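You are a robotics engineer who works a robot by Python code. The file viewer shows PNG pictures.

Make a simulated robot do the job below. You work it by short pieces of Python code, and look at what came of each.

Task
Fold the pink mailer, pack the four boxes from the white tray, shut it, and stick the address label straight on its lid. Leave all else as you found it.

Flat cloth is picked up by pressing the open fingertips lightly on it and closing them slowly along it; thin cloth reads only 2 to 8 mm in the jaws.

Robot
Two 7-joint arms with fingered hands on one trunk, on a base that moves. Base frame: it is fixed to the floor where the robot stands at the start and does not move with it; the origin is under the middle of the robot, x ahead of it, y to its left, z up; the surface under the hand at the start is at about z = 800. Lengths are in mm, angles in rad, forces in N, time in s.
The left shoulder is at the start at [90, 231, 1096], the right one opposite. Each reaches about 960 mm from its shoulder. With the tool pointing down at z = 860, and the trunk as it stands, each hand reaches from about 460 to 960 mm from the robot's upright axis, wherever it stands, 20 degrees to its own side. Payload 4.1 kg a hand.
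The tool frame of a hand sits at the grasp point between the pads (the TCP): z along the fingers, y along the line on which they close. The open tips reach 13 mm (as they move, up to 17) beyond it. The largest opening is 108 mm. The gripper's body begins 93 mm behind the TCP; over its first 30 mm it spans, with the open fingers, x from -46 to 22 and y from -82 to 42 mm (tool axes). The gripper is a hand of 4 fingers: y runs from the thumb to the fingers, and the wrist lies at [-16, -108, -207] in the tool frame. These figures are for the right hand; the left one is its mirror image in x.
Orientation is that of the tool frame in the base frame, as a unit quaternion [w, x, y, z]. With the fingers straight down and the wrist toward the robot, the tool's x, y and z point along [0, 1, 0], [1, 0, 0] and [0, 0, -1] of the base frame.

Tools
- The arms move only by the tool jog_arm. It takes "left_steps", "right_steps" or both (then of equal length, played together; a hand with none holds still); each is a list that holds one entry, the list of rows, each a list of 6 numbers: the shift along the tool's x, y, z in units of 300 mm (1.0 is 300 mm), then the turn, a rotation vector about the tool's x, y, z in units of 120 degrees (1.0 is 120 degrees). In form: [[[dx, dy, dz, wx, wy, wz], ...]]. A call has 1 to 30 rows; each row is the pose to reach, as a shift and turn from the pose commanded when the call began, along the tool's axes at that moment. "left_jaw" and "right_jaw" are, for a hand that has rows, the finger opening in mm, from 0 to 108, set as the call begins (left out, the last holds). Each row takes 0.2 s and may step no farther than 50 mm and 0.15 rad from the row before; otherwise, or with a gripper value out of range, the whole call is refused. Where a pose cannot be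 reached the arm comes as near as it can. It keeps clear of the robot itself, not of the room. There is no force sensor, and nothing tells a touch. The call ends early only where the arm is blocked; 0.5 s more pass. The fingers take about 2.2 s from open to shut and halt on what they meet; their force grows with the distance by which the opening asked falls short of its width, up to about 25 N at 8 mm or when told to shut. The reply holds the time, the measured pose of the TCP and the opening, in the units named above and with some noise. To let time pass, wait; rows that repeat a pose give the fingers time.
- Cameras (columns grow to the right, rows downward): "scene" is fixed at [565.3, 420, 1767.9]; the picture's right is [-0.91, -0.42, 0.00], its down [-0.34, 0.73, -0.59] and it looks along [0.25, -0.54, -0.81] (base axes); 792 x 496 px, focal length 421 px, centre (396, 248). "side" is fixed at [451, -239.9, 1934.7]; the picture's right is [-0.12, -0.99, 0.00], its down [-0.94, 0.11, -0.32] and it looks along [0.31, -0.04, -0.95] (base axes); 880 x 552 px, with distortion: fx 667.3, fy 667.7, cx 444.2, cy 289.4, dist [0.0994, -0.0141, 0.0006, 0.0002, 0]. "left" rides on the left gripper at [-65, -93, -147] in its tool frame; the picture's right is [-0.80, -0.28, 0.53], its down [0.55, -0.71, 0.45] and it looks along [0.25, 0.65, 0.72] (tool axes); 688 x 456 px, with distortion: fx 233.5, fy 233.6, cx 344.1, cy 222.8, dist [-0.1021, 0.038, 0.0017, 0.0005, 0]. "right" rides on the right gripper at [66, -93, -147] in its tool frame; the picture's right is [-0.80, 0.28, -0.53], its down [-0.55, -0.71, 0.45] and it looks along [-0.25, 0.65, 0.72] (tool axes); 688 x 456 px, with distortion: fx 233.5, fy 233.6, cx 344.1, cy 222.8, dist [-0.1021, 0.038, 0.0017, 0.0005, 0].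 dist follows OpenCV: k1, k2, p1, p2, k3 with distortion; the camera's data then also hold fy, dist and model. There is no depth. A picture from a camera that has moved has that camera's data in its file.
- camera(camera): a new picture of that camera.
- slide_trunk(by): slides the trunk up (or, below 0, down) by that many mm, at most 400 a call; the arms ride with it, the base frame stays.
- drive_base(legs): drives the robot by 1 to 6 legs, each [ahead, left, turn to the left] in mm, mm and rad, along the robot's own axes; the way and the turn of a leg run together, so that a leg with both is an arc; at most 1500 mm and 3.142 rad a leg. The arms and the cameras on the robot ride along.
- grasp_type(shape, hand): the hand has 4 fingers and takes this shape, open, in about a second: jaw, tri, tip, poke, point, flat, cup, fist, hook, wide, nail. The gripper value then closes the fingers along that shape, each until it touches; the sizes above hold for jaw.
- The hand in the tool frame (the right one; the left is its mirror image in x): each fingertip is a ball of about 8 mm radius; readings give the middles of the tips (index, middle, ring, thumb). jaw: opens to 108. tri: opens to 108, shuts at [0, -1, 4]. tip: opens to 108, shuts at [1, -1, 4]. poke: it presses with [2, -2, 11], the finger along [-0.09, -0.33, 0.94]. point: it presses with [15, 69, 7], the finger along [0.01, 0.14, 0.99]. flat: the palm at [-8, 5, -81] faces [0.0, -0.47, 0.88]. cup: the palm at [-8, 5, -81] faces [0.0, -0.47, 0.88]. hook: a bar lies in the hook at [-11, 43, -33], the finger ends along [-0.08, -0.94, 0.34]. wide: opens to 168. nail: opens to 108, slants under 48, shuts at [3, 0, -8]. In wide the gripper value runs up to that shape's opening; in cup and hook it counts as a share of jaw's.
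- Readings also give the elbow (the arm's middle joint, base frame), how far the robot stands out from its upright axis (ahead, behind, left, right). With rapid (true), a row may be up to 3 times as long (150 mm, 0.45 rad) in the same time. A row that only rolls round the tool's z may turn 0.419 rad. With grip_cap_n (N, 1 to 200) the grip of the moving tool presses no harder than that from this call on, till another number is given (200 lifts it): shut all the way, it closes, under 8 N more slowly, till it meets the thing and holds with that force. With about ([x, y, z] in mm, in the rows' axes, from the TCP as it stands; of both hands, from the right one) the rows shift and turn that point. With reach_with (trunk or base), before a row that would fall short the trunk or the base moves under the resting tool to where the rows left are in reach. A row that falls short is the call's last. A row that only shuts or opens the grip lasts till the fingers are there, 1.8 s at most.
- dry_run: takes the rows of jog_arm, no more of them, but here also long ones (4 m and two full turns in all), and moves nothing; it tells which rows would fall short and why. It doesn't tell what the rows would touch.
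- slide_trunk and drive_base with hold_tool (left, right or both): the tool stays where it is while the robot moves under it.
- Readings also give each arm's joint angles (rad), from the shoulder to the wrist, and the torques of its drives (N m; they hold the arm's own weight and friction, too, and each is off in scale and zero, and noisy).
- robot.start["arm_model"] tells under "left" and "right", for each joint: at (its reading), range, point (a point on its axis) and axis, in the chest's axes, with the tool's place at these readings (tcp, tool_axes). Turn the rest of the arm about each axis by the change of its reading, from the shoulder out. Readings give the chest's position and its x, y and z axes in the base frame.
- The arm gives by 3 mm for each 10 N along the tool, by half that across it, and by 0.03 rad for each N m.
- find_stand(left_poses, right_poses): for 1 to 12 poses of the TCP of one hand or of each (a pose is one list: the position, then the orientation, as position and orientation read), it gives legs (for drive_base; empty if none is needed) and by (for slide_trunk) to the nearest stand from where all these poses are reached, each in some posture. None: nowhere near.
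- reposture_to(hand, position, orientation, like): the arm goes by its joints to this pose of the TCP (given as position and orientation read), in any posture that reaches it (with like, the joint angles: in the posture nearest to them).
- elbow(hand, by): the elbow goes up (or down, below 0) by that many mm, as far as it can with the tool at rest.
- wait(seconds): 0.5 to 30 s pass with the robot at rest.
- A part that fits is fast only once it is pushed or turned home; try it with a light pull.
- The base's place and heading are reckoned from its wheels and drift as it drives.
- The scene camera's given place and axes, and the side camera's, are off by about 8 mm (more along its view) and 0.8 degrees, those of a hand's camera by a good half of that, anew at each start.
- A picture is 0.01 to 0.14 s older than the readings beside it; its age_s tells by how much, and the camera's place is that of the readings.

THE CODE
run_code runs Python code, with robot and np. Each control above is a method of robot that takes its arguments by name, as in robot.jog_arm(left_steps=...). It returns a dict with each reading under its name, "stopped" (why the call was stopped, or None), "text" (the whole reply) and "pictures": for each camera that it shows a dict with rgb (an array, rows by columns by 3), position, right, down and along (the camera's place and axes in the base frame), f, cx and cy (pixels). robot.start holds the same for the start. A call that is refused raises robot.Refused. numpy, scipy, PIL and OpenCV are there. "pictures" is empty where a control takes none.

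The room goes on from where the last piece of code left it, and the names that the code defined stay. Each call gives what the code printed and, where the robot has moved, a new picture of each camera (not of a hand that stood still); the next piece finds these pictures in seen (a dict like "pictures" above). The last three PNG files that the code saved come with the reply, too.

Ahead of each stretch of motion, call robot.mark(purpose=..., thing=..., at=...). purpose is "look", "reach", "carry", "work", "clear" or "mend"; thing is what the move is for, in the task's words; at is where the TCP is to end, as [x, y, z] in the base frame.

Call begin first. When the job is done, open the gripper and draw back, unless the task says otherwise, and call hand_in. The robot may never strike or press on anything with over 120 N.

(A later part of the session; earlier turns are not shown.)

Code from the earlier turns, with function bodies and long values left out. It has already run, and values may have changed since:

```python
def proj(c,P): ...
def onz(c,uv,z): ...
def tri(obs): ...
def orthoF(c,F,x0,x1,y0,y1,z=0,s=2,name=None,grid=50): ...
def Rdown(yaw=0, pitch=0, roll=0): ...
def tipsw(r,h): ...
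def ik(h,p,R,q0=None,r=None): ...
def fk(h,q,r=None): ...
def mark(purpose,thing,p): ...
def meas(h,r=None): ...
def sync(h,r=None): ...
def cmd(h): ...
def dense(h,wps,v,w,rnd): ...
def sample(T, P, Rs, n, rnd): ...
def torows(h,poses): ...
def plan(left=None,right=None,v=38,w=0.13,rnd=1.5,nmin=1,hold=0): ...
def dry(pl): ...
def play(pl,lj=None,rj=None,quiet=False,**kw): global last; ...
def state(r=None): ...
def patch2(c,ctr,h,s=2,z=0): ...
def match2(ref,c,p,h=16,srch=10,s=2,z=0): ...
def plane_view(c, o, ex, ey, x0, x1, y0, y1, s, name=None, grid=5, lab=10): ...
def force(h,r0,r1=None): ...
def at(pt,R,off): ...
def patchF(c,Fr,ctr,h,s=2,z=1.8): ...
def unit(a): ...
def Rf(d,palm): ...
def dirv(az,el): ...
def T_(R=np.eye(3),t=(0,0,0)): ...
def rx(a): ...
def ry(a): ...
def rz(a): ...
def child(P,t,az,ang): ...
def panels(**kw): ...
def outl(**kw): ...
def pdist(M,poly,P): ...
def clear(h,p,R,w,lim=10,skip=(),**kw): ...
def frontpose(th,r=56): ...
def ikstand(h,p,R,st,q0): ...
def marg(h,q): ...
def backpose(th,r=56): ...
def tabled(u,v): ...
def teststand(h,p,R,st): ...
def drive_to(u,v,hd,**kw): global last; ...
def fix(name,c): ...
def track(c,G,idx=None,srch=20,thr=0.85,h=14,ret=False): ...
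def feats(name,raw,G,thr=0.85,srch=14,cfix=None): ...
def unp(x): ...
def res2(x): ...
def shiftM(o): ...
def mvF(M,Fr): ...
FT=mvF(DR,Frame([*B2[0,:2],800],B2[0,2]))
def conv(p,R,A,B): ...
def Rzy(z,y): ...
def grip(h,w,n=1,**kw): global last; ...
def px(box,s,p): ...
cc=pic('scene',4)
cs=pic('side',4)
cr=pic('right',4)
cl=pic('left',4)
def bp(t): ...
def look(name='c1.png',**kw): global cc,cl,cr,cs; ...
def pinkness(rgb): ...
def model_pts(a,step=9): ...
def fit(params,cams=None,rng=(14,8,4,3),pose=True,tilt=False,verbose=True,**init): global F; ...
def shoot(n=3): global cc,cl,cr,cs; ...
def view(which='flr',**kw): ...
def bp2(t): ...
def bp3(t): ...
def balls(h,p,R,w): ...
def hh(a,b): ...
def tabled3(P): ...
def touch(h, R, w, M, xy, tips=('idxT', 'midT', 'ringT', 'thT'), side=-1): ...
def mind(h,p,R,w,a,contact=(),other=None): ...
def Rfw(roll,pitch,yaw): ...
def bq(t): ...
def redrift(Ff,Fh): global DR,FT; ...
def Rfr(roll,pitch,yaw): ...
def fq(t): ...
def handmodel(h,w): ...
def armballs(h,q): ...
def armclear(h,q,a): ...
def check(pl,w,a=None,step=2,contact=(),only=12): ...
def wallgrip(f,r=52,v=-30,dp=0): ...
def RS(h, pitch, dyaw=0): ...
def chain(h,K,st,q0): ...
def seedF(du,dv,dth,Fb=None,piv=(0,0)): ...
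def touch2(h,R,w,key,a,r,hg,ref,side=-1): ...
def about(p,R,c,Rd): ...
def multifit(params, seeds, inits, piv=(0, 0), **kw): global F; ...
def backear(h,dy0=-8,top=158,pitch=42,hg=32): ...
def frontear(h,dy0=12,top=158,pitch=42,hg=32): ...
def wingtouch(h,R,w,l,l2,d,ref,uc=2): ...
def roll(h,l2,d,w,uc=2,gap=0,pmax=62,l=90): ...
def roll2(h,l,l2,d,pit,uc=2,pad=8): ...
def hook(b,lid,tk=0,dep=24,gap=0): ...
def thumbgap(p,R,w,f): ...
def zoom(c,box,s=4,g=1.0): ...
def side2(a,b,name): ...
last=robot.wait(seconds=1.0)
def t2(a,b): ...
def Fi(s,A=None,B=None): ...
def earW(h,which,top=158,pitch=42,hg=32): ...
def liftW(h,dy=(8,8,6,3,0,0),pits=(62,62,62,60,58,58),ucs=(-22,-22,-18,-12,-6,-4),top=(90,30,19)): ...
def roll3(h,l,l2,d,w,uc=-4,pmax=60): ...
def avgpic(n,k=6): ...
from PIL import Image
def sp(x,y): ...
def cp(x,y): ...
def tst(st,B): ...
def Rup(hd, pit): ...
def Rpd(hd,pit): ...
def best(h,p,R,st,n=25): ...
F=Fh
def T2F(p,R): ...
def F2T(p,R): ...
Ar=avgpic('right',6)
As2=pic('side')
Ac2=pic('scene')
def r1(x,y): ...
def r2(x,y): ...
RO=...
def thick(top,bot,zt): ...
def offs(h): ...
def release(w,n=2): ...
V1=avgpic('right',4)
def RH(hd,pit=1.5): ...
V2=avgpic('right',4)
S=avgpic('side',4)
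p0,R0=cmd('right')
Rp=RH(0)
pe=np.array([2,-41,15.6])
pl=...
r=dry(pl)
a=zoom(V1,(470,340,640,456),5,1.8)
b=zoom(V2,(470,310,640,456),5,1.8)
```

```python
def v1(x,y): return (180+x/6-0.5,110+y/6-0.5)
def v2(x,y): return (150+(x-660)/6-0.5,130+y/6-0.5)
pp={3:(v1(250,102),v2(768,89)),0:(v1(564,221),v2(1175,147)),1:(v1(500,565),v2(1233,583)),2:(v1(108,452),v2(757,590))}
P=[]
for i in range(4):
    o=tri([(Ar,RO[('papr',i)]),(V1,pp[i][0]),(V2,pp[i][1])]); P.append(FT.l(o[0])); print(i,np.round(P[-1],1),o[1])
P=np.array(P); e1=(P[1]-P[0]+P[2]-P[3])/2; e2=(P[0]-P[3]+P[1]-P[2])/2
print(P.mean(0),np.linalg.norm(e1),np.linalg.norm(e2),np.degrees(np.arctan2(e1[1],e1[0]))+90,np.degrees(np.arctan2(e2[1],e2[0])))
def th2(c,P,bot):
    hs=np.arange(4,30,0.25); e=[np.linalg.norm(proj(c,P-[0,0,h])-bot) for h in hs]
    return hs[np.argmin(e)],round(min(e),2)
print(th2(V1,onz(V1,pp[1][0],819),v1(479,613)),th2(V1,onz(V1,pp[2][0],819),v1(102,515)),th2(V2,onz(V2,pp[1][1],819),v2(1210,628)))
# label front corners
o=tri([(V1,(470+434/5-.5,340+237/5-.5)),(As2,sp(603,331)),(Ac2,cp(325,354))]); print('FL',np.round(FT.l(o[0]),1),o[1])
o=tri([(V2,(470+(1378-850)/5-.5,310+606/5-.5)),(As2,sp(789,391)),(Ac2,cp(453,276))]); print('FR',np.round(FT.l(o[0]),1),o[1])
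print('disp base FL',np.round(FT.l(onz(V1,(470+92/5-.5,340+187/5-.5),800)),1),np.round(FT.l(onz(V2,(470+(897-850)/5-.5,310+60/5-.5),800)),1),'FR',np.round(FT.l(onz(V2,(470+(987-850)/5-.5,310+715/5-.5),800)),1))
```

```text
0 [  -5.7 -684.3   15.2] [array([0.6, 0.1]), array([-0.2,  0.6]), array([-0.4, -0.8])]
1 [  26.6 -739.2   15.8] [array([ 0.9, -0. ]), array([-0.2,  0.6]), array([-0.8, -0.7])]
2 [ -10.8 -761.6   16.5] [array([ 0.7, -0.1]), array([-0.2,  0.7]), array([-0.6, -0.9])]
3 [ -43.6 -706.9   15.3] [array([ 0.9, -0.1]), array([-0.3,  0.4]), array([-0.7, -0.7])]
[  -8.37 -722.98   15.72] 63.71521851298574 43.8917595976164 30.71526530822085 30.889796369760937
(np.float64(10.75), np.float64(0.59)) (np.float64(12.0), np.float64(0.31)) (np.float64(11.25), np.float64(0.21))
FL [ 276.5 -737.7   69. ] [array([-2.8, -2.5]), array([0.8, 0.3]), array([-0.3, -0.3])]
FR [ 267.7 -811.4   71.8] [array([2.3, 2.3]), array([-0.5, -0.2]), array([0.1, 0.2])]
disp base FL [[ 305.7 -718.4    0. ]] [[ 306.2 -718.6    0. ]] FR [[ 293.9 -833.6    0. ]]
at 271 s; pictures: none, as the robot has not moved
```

```python
p0,R0=cmd('right')
pg,Rg=T2F([-9.9,-720.4,18.6],Rdown(30.8,1.5))
pl=plan(right=[(p0+[0,0,22],R0,16),(np.array([-3,-43,98.]),R0),(np.array([-20,-140,116.]),RH(-10)),(np.array([-50,-300,92.]),Rdown(48,1.5)),(pg+[0,3,48],Rg),(pg+[0,0,18],Rg,22),(pg,Rg,10)],v=40,w=0.14)
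pre=[(p0,R0)]*2
print(len(pl['right'])); check(pl,{'left':60,'right':62},step=1,only=14)
r=dry({'right':pre+pl['right']}); print(r['text'][:40])
if 'short' not in r['text']:
    mark('reach','paprika box',pg)
    play({'right':pre+pl['right']},rj=62,quiet=True); state(); print([np.round(FT.l(t),1) for t in tipsw(last,'right')])
    shoot(); V3=avgpic('right',4); Image.fromarray(V3['rgb']).resize((1376,912),Image.BICUBIC).save('z1.png')
```

```text
17
r 0 [  2. -41.  21.] (3.7, 'thT-base') 
r 3 [ -5. -54.  96.] (9.9, 'thT-ri') 
r 4 [-11. -87. 106.] (12.5, 'thT-rs') 
r 15 [ -66. -379.   22.] (6.8, 'thT-table') 
r 16 [ -66. -379.   19.] (3.6, 'thT-table') 
rows 19 every row is in reach
right fingertips at the last pose, as now bent (base frame): [[602.0, -558.0, 814.0], [605.0, -575.0, 814.0], [609.0, -593.0, 817.0], [540.0, -581.0, 813.0]]
every row is in reach
right fingertips a
left at [-41.3  193.62 139.8 ] off [ 0.06 -0.41  1.7 ] rot [0. 0. 0.] w 59.9 
   q [ 0.72  0.72 -0.43  1.96  1.49 -1.56 -0.55] tq [19.53  8.67  7.56  5.42 -0.34  0.54  0.25] 
   tips [[-9.3, 36.6, 4.0], [10.6, 38.0, 4.2], [28.0, 39.9, 0.6], [4.4, -38.7, 3.3]]
right at [ -66.31 -380.36   16.9 ] off [-0.44 -1.06 -1.7 ] rot [-0.03  0.3  -0.03] w 62.5 
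   q [ 0.34  1.47 -0.84  2.04  1.05 -0.5   0.29] tq [11.16 15.78  9.26  3.11 -0.89  0.8   0.07] 
   tips [[9.0, 38.6, 5.3], [-9.4, 39.4, 4.8], [-27.6, 40.1, 1.3], [-3.8, -39.0, 2.7]]
[array([  18.3, -693.9,   12.5]), array([  28.4, -709.3,   12.9]), array([  38.2, -724.6,   16.4]), array([ -41.9, -744.6,   13.4])]
at 276 s; pictures: scene, right, side, z1.png
```

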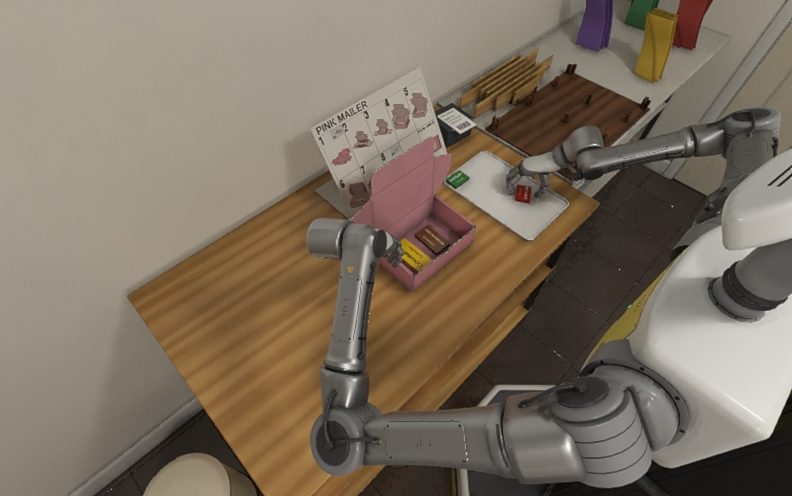

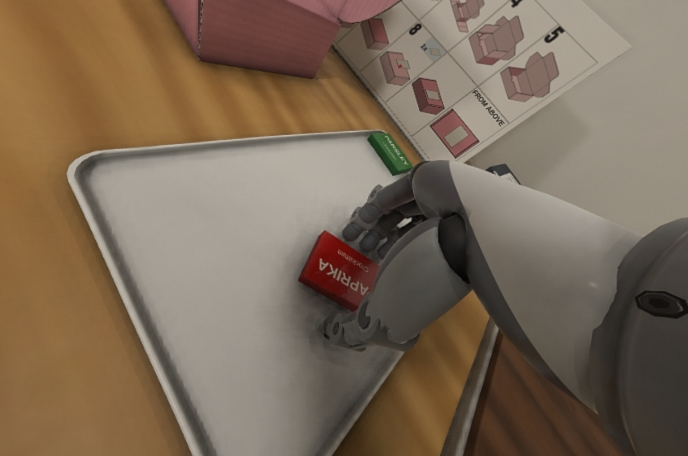

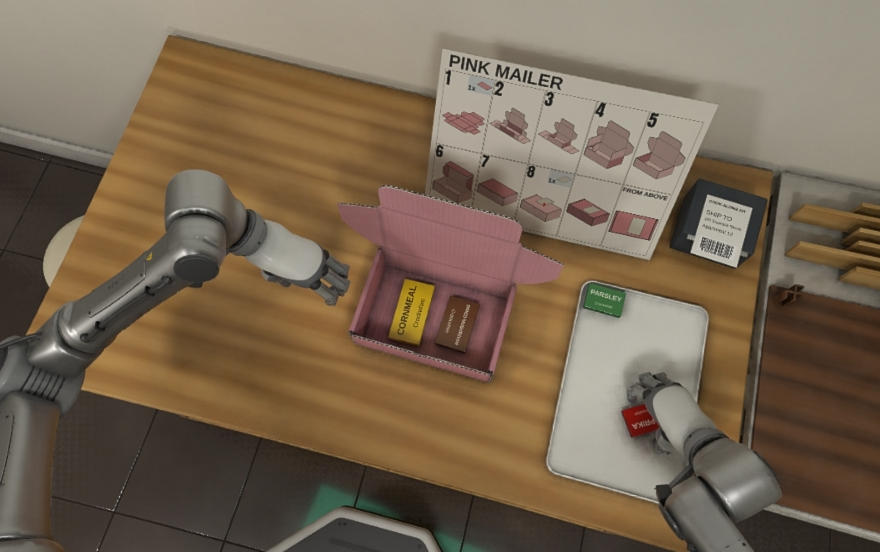

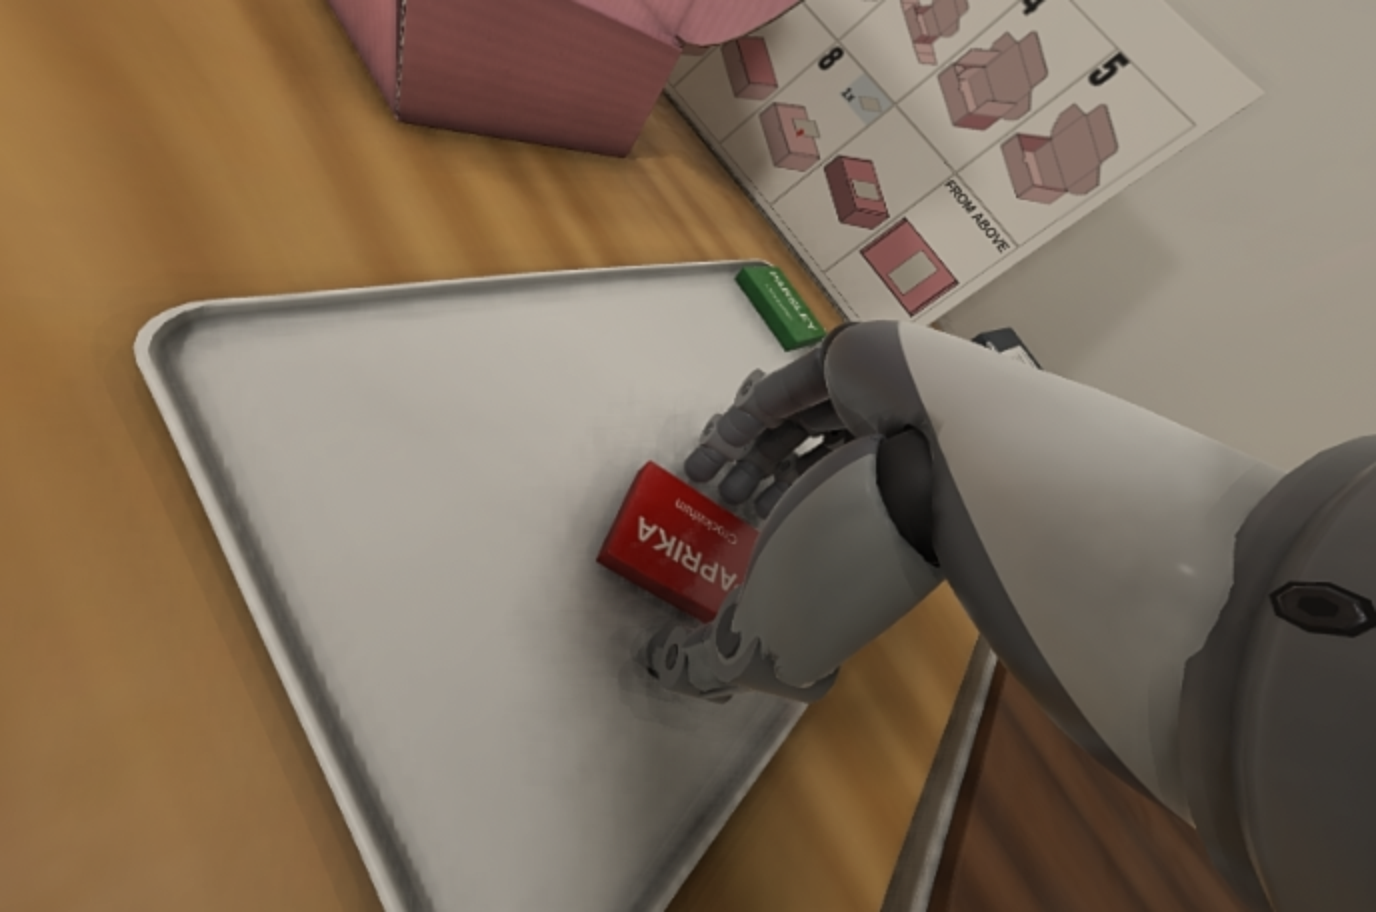

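```python
grip('right',34); state(); print([np.round(FT.l(t),1) for t in tipsw(last,'right')])
S=avgpic('side',4)
orthoF(S,F,-110,110,-150,150,z=14,s=4,name='z1.png',grid=20)
a=zoom(V3,(350,110,430,190),10,1.3); b=zoom(Ar,(395,300,475,380),10,1.5); side2(a,b,'z2.png')
```

```text
left at [-41.17 193.57 139.7 ] off [ 0.19 -0.46  1.6 ] rot [0. 0. 0.] w 59.9 
   q [ 0.72  0.72 -0.43  1.96  1.49 -1.56 -0.55] tq [19.56  9.02  7.7   6.05 -0.35  0.55  0.25] 
   tips [[-9.3, 36.6, 4.0], [10.6, 38.0, 4.2], [28.0, 39.9, 0.6], [4.4, -38.7, 3.3]]
right at [ -66.11 -380.06   17.  ] off [-0.24 -0.76 -1.6 ] rot [-0.03  0.3  -0.03] w 38.2 
   q [ 0.34  1.47 -0.84  2.04  1.05 -0.5   0.29] tq [11.03 15.89  9.1   2.86 -0.74  0.62 -0.02] 
   tips [[9.0, 25.7, 3.7], [-10.0, 25.7, 3.4], [-26.6, 26.3, -0.2], [-2.4, -29.5, 3.5]]
[array([   7.4, -700.2,   13.9]), array([  17.1, -716.6,   14.1]), array([  26. , -730.6,   17.7]), array([ -34.2, -738.3,   12.9])]
at 278 s; pictures: scene, right, side, z1.png, z2.png
```

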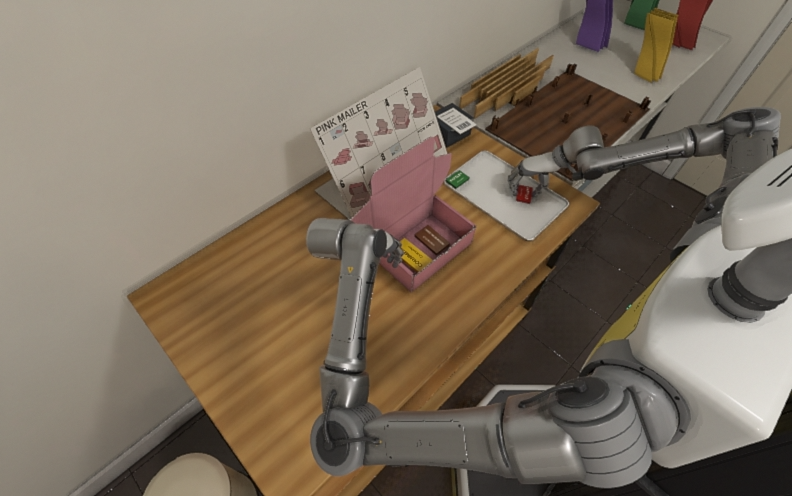

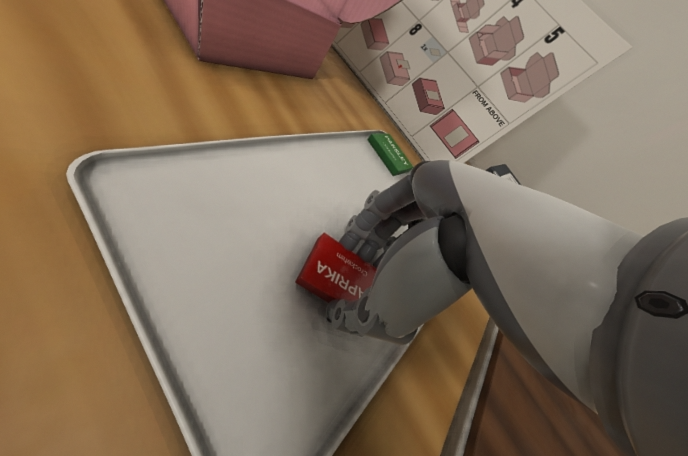

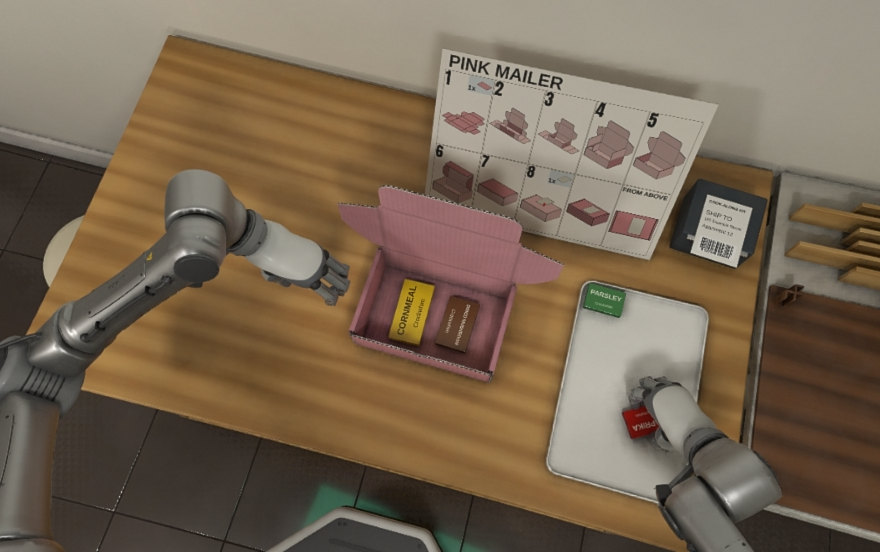

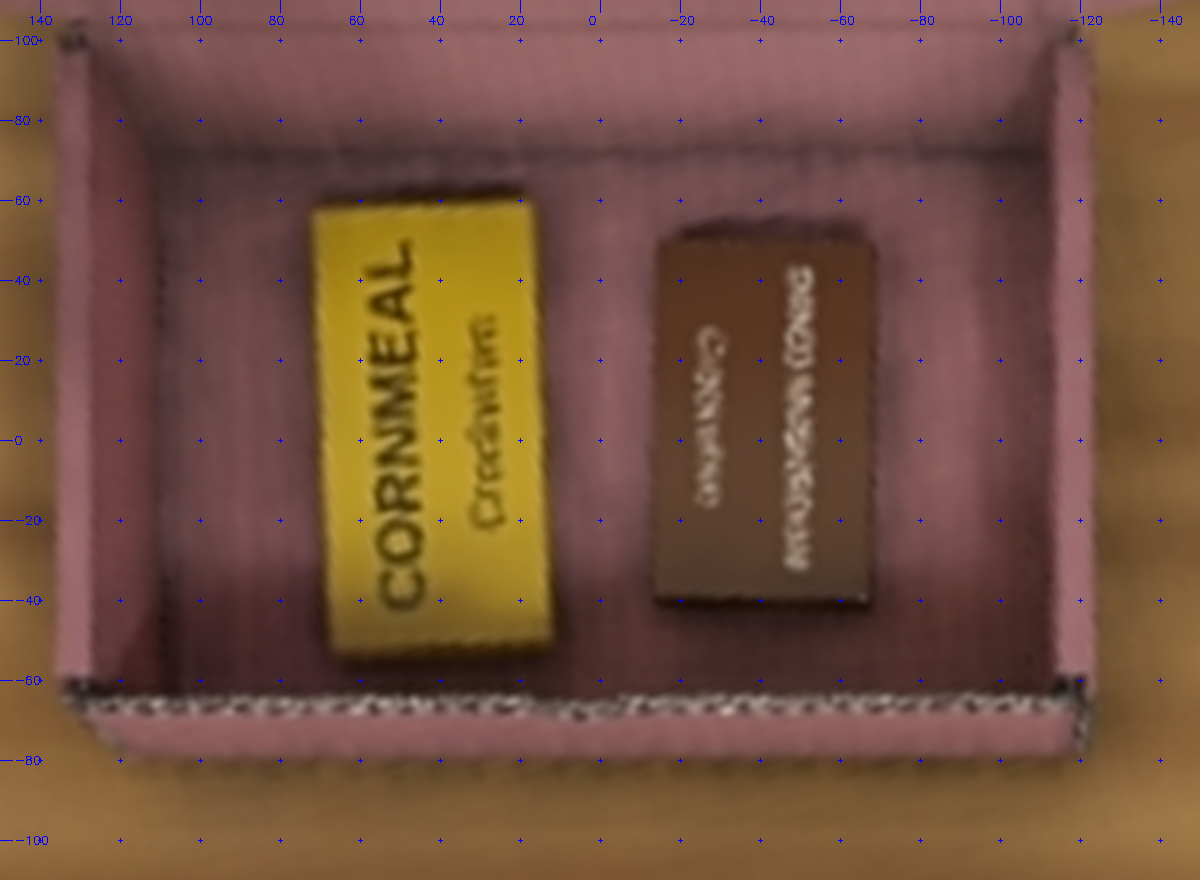

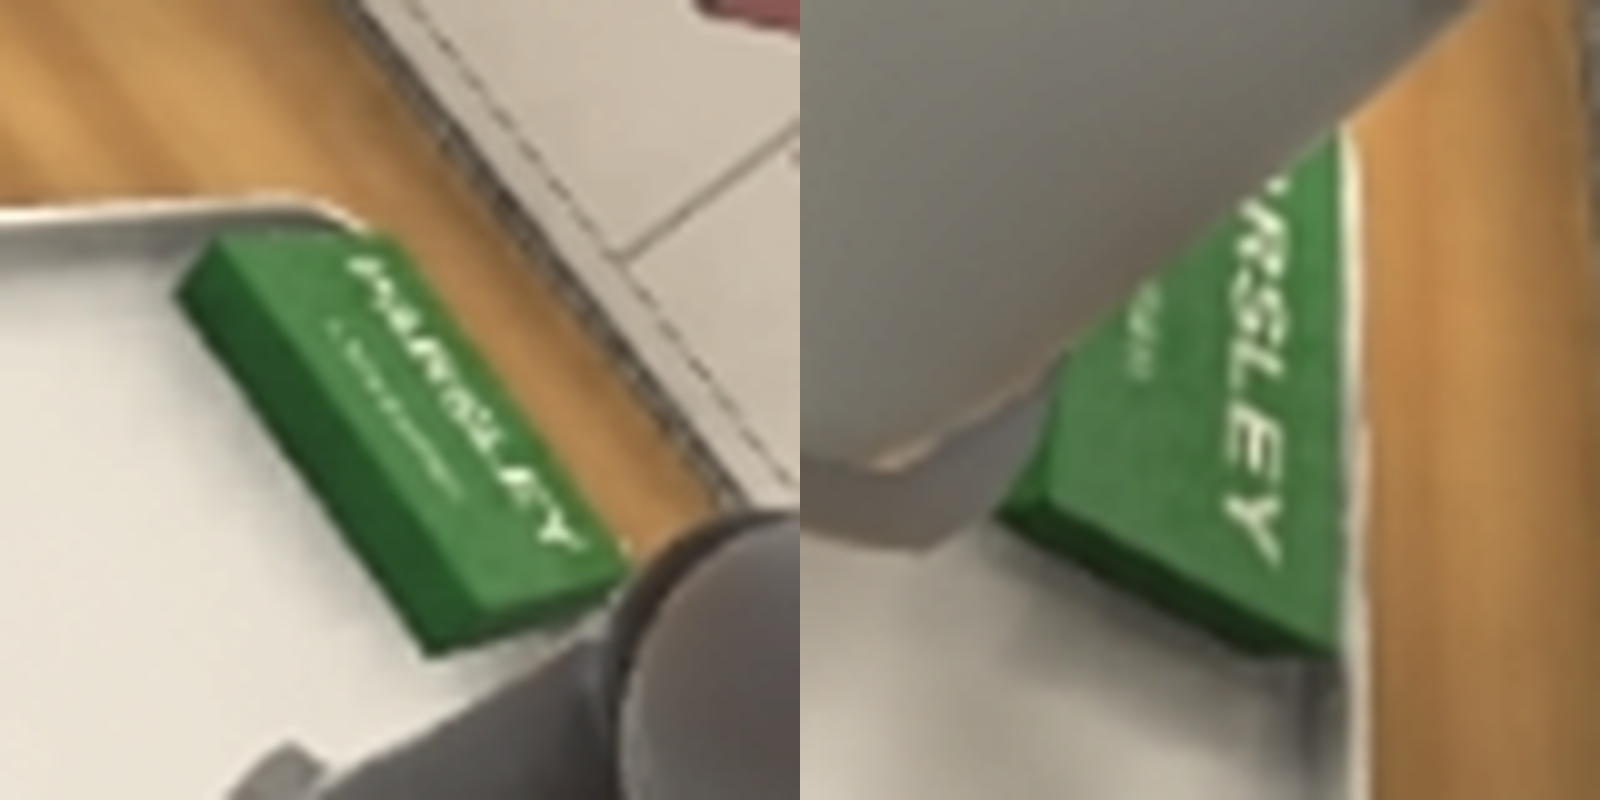

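```python
p0,R0=cmd('right')
Rp=RH(0)
pe=np.array([2,-40,27.3])
pl=plan(right=[(p0+[0,0,20],R0,12),(np.array([-55,-320,80.]),Rdown(42,1.5)),(np.array([-25,-200,114.]),Rdown(68,1.5)),(np.array([-6,-95,120.]),RH(-3)),(np.array([2,-42,92.]),Rp),(pe+[0,0,19],Rp,22),(pe,Rp,9)],v=38,w=0.13)
print(len(pl['right'])); check(pl,{'left':60,'right':40},step=1,only=14)
r=dry(pl); print(r['text'][:40])
if 'short' not in r['text']:
    mark('carry','paprika box',pe)
    play({'right':pl['right'][:2]},quiet=True); print(last['right_gripper_width'])
    if last['right_gripper_width']>36.5:
        play({'right':pl['right'][2:]},quiet=True)
    state(); shoot()
def w3(x,y): return (350+x/10-.5,110+y/10-.5)
def wa(x,y): return (395+(x-800)/10-.5,300+y/10-.5)
for n,a,b in [('FRtop',w3(485,612),wa(1052,497)),('BRtop',w3(632,568),wa(1338,657)),('FRbot',w3(430,660),wa(993,515))]:
    o=tri([(V3,a),(Ar,b)]); print(n,np.round(FT.l(o[0]),1),o[1])
for n,a in [('FL',w3(218,236)),('BL',w3(398,235)),('BR',w3(632,568)),('FR',w3(485,612))]:
    print(n,[np.round(FT.l(onz(V3,a,800+z)),1) for z in (15,17)])
print(th2(V3,onz(V3,w3(485,612),816),w3(430,660)),th2(V3,onz(V3,w3(218,236),816),w3(170,293)))
print('FL bottom',np.round(FT.l(onz(V3,w3(170,293),804.4)),1),'FR bottom',np.round(FT.l(onz(V3,w3(430,660),804.4)),1),np.round(FT.l(onz(Ar,wa(993,515),804.4)),1),'BR bottom',np.round(FT.l(onz(Ar,wa(1255,660),804.4)),1))
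for z in (10,12,14,16): print(z,'rim Ar',np.round(FT.l(onz(Ar,wa(1357,600),800+z)),1),'V3',np.round(FT.l(onz(V3,w3(627,545),800+z)),1),'left rim V3',np.round(FT.l(onz(V3,w3(100,207),800+z)),1),'Ar',np.round(FT.l(onz(Ar,r1(1062,266),800+z)),1))
```

```text
18
r 0 [ -66. -379.   22.] (7.7, 'thT-table') 
r 16 [  2. -40.  30.] (13.5, 'thT-base') 
r 17 [  2. -40.  27.] (10.6, 'thT-base') 
rows 18 every row is in reach
right fingertips at the last pose, as now bent (base frame): [[767.0, -256.0, 822.0], [784.0, -264.0, 822.0], [800.0, -270.0, 826.0], [756.0, -311.0, 822.0]]
every row is in reach
right fingertips a
38.1
left at [-42.56 194.84 138.5 ] off [-1.2   0.81  0.4 ] rot [-0.11 -0.02  0.02] w 59.9 
   q [ 0.72  0.73 -0.43  1.96  1.49 -1.56 -0.54] tq [20.02  8.06  7.53  5.36 -0.28  0.56  0.25] 
   tips [[-9.3, 36.6, 4.0], [10.6, 38.0, 4.2], [28.0, 39.9, 0.6], [4.4, -38.7, 3.3]]
right at [  4.07 -40.74  29.7 ] off [ 2.07 -0.74  2.4 ] rot [ 0.12  0.09 -0.12] w 38.0 
   q [ 0.96  0.79 -1.05  1.73  1.57 -0.98 -0.6 ] tq [18.66  6.44  8.1   3.97 -0.49  0.32 -0.04] 
   tips [[9.0, 25.7, 3.7], [-10.0, 25.7, 3.4], [-26.6, 26.3, -0.2], [-2.5, -28.9, 3.0]]
FRtop [ 148.5 -656.3   17.8] [array([-0.1, -0.2]), array([-0.1,  0.3])]
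BRtop [ 191.5 -657.6   17.7] [array([0.1, 0.4]), array([ 0.2, -0.7])]
FRbot [ 154.8 -654.9    3.7] [array([-0. , -0.1]), array([-0. ,  0.1])]
FL [array([[ 156.9, -590.3,   15. ]]), array([[ 153.1, -592. ,   17. ]])]
BL [array([[ 203.4, -592.4,   15. ]]), array([[ 198.9, -594.1,   17. ]])]
BR [array([[ 198. , -655.8,   15. ]]), array([[ 193.6, -656.6,   17. ]])]
FR [array([[ 153.7, -655.4,   15. ]]), array([[ 149.8, -656.2,   17. ]])]
(np.float64(10.75), np.float64(0.15)) (np.float64(11.0), np.float64(0.04))
FL bottom [[ 156.  -590.7    4.4]] FR bottom [[ 153.5 -655.3    4.4]] [[ 154.1 -655.1    4.4]] BR bottom [[ 194.4 -657.4    4.4]]
10 rim Ar [[ 204.3 -648.5   10. ]] V3 [[ 212.6 -649.9   10. ]] left rim V3 [[ 144.7 -579.6   10. ]] Ar [[  91.  -581.6   10. ]]
12 rim Ar [[ 201.7 -649.4   12. ]] V3 [[ 208.1 -650.8   12. ]] left rim V3 [[ 141.1 -581.4   12. ]] Ar [[  89.7 -583.2   12. ]]
14 rim Ar [[ 199.2 -650.2   14. ]] V3 [[ 203.6 -651.7   14. ]] left rim V3 [[ 137.5 -583.2   14. ]] Ar [[  88.3 -584.8   14. ]]
16 rim Ar [[ 196.6 -651.1   16. ]] V3 [[ 199.2 -652.5   16. ]] left rim V3 [[ 133.9 -585.    16. ]] Ar [[  87.  -586.3   16. ]]
at 282 s; pictures: scene, right, side
```

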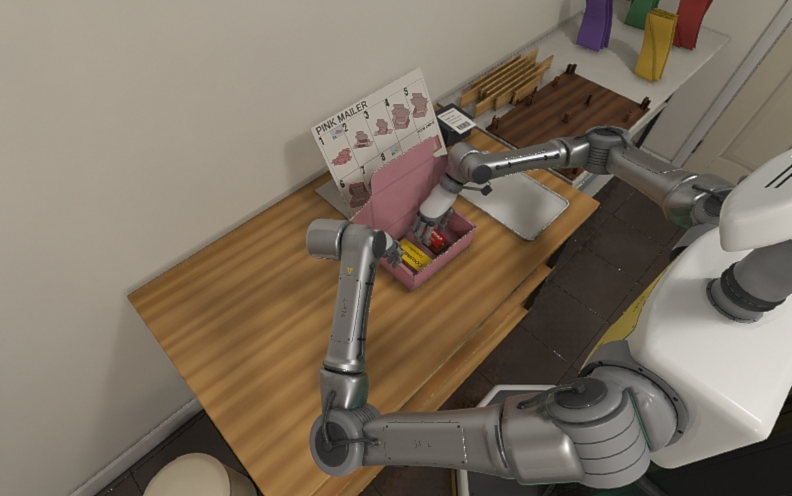

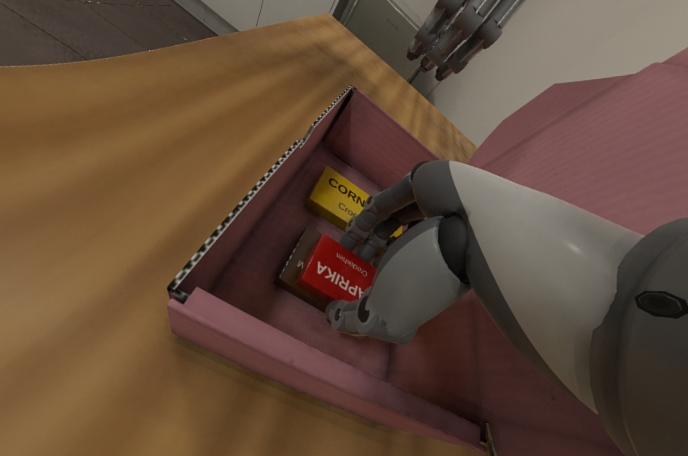

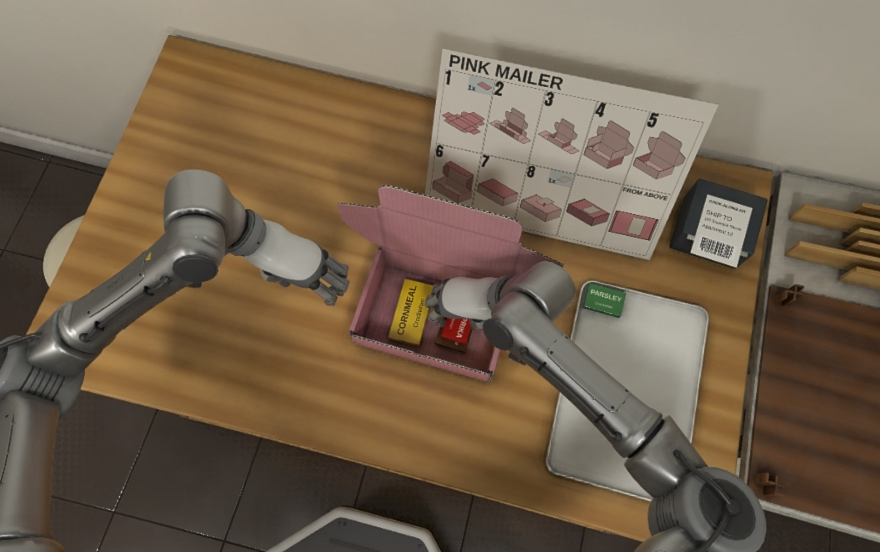

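```python
p0,R0=cmd('right')
pg,Rg=T2F([149,-621,27.6],Rdown(0,1.5))
pl=plan(right=[(p0+[0,0,22],R0,16),(np.array([-4,-44,100.]),R0),(np.array([-15,-140,116.]),RH(-14)),(np.array([20,-255,100.]),Rdown(35,1.5)),(pg+[-14,-2,42],Rdown(5,1.5)),(pg+[0,0,14],Rg,22),(pg,Rg,7)],v=40,w=0.14)
pre=[(p0+[0,0,1],R0)]*2
print(len(pl['right'])); check(pl,{'left':60,'right':57},step=1,only=30)
r=dry({'right':pre+pl['right']}); print(r['text'][:40])
```

```text
19
r 0 [  2. -40.  33.] (15.7, 'thT-base') 
r 1 [  1. -40.  50.] (19.4, 'th2-ri') 
r 2 [ -2. -44.  82.] (18.3, 'thT-ri') 
r 3 [ -7. -67. 103.] (9.7, 'thT-ri') 
r 4 [ -11. -105.  110.] (23.8, 'thT-r') 
r 5 [ -13. -140.  114.] (23.5, 'midT-ri') 
r 6 [  -7. -165.  113.] (22.6, 'idxT-rs') 
r 7 [  -1. -187.  109.] (24.2, 'ring1-dr') 
r 8 [   6. -210.  106.] (17.0, 'ring1-dr') 
r 9 [  13. -232.  103.] (25.9, 'mid1-dr') 
r 16 [  90. -275.   36.] (21.3, 'thT-table') 
r 17 [  90. -275.   30.] (15.0, 'thT-table') 
r 18 [  90. -275.   28.] (12.6, 'thT-table') 
rows 21 every row is in reach
right fingertips at the last pose, as now bent (base frame): [[785.0, -535.0, 823.0], [778.0, -553.0, 823.0], [772.0, -569.0, 827.0], [729.0, -526.0, 822.0]]
every row is in reach
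right fingertips a
at 282 s; pictures: scene, side
```

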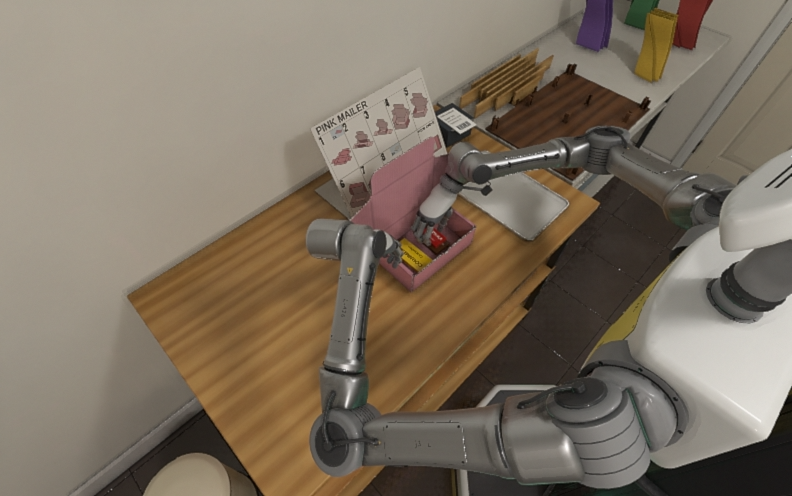

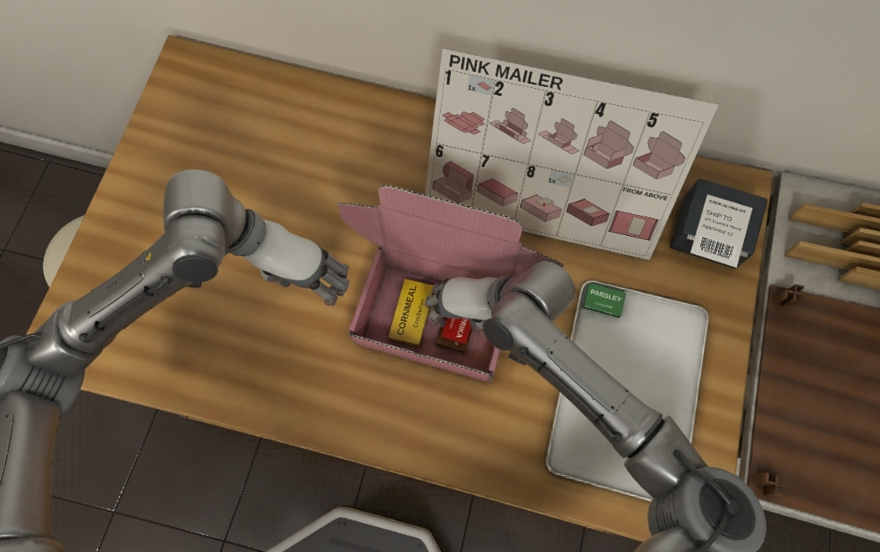

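```python
pl=plan(right=[(p0+[0,0,22],R0,16),(np.array([-4,-43,107.]),R0),(np.array([-18,-140,117.]),RH(-14)),(np.array([8,-258,100.]),Rdown(35,1.5)),(pg+[-14,-2,42],Rdown(5,1.5)),(pg+[0,0,14],Rg,22),(pg,Rg,7)],v=40,w=0.14)
mark('reach','parsley box',pg)
play({'right':pre+pl['right']},rj=57,quiet=True); state(); print([np.round(FT.l(t),1) for t in tipsw(last,'right')])
shoot(); V4=avgpic('right',4); Image.fromarray(V4['rgb']).crop((200,120,480,400)).resize((1120,1120),Image.BICUBIC).save('z1.png')
```

```text
left at [-41.87 194.47 139.1 ] off [-0.51  0.44  1.  ] rot [0. 0. 0.] w 59.9 
   q [ 0.73  0.73 -0.43  1.96  1.5  -1.57 -0.54] tq [19.6   8.19  7.7   5.23 -0.33  0.6   0.2 ] 
   tips [[-9.3, 36.6, 4.0], [10.6, 38.0, 4.2], [28.0, 39.9, 0.6], [4.4, -38.7, 3.3]]
right at [  88.76 -274.71   27.9 ] off [-1.19  0.42  0.3 ] rot [ 0.07 -0.21  0.11] w 57.1 
   q [ 0.67  0.99 -0.89  1.78  0.58 -1.05  0.99] tq [17.37 10.37  9.18  4.53 -1.09  0.56  0.02] 
   tips [[8.5, 36.2, 3.7], [-10.2, 36.2, 4.4], [-27.1, 36.6, 0.2], [-3.8, -37.5, 2.7]]
[array([ 184.1, -612. ,   25.3]), array([ 184.2, -630.7,   24.6]), array([ 184.5, -647.6,   28.8]), array([ 110.4, -624.4,   24.1])]
at 287 s; pictures: scene, right, side, z1.png
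```

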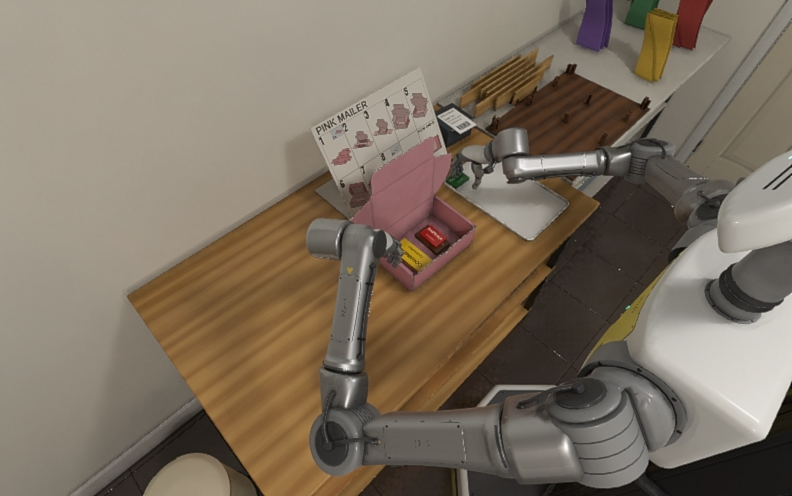

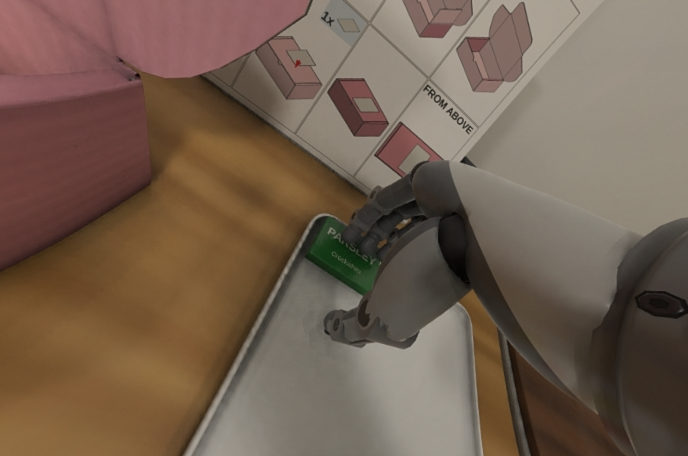

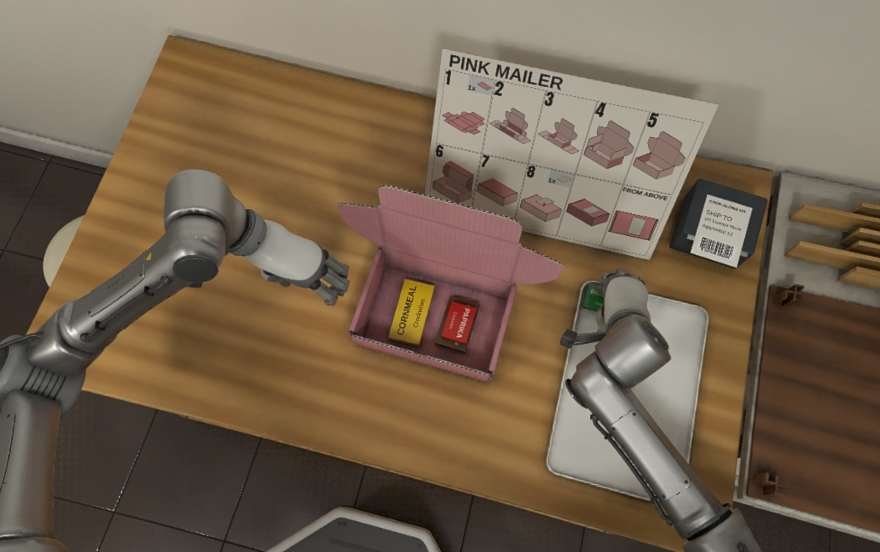

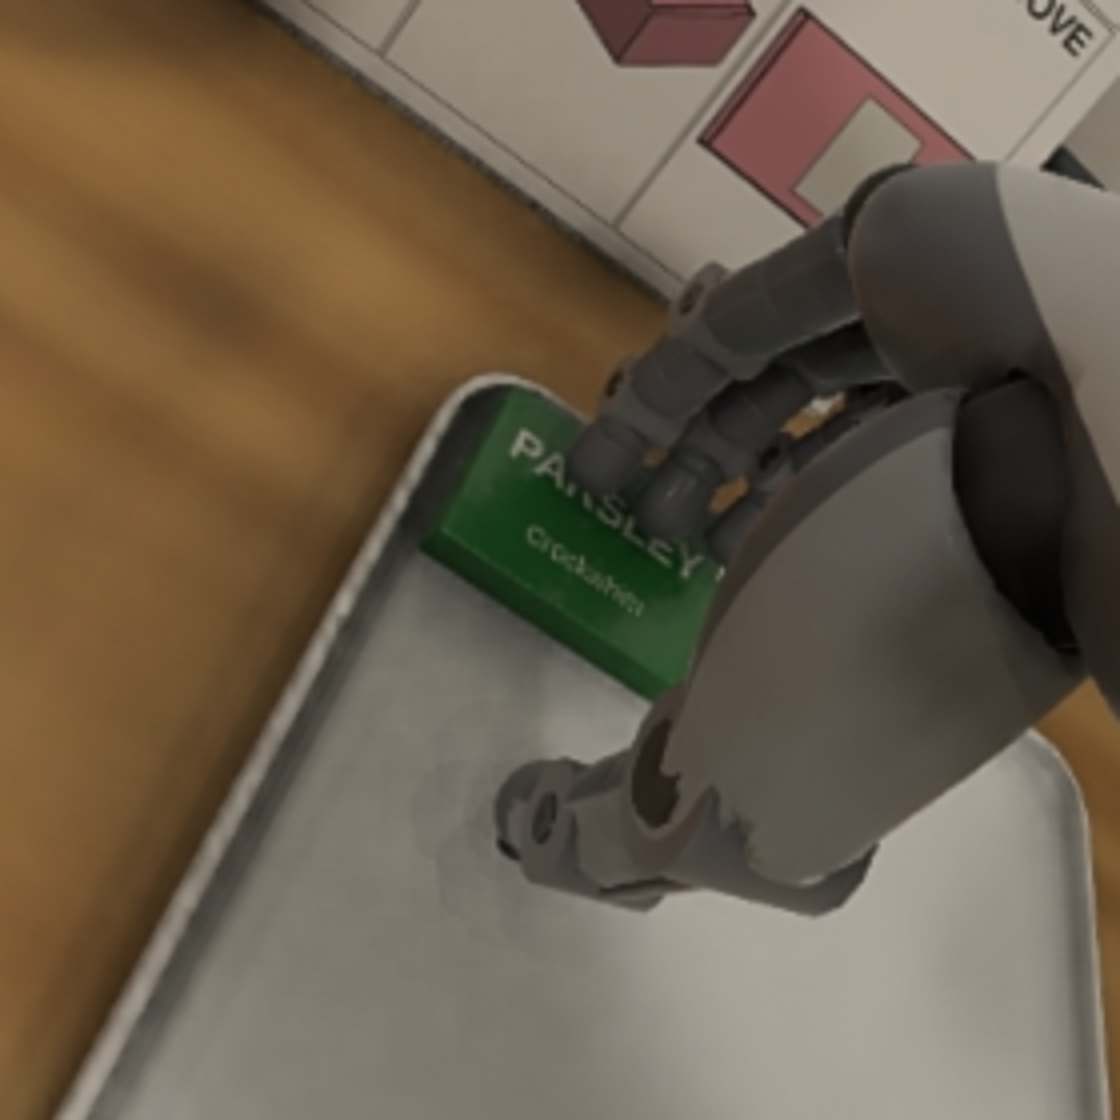

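```python
p0,R0=cmd('right')
d=T2F([149-29,-621-4,27.2],R0)[0]-T2F([149,-621,27.6],R0)[0]
mark('work','parsley box',p0+d)
play({'right':[(p0+d*a,R0) for a in (0.15,0.4,0.65,0.87,1)]},quiet=True); state(); print([np.round(FT.l(t),1) for t in tipsw(last,'right')])
shoot(); V5=avgpic('right',4)
orthoF(V4,FT,90,230,-700,-560,z=15.5,s=5,name='z1.png',grid=20); orthoF(V5,FT,90,230,-700,-560,z=15.5,s=5,name='z2.png',grid=20)
```

```text
left at [-41.81 194.6  139.1 ] off [-0.45  0.57  1.  ] rot [0. 0. 0.] w 59.9 
   q [ 0.73  0.73 -0.43  1.96  1.5  -1.57 -0.54] tq [19.92  8.03  7.61  5.35 -0.36  0.57  0.24] 
   tips [[-9.3, 36.6, 4.0], [10.6, 38.0, 4.2], [28.0, 39.9, 0.6], [4.4, -38.7, 3.3]]
right at [  62.22 -278.82   27.  ] off [ 1.14  1.19 -0.2 ] rot [ 0.04 -0.47  0.27] w 57.4 
   q [ 0.6   1.03 -0.87  1.88  0.54 -1.06  1.03] tq [14.25 11.01  8.12  4.18 -0.49  0.08 -0.09] 
   tips [[8.5, 36.2, 3.7], [-10.5, 37.2, 3.6], [-27.1, 36.6, 0.2], [-3.8, -37.5, 2.7]]
[array([ 157.4, -615.2,   24.6]), array([ 158.5, -634.2,   24.7]), array([ 157.9, -650.8,   28. ]), array([  83.8, -627.8,   23. ])]
at 288 s; pictures: scene, right, side, z1.png, z2.png
```

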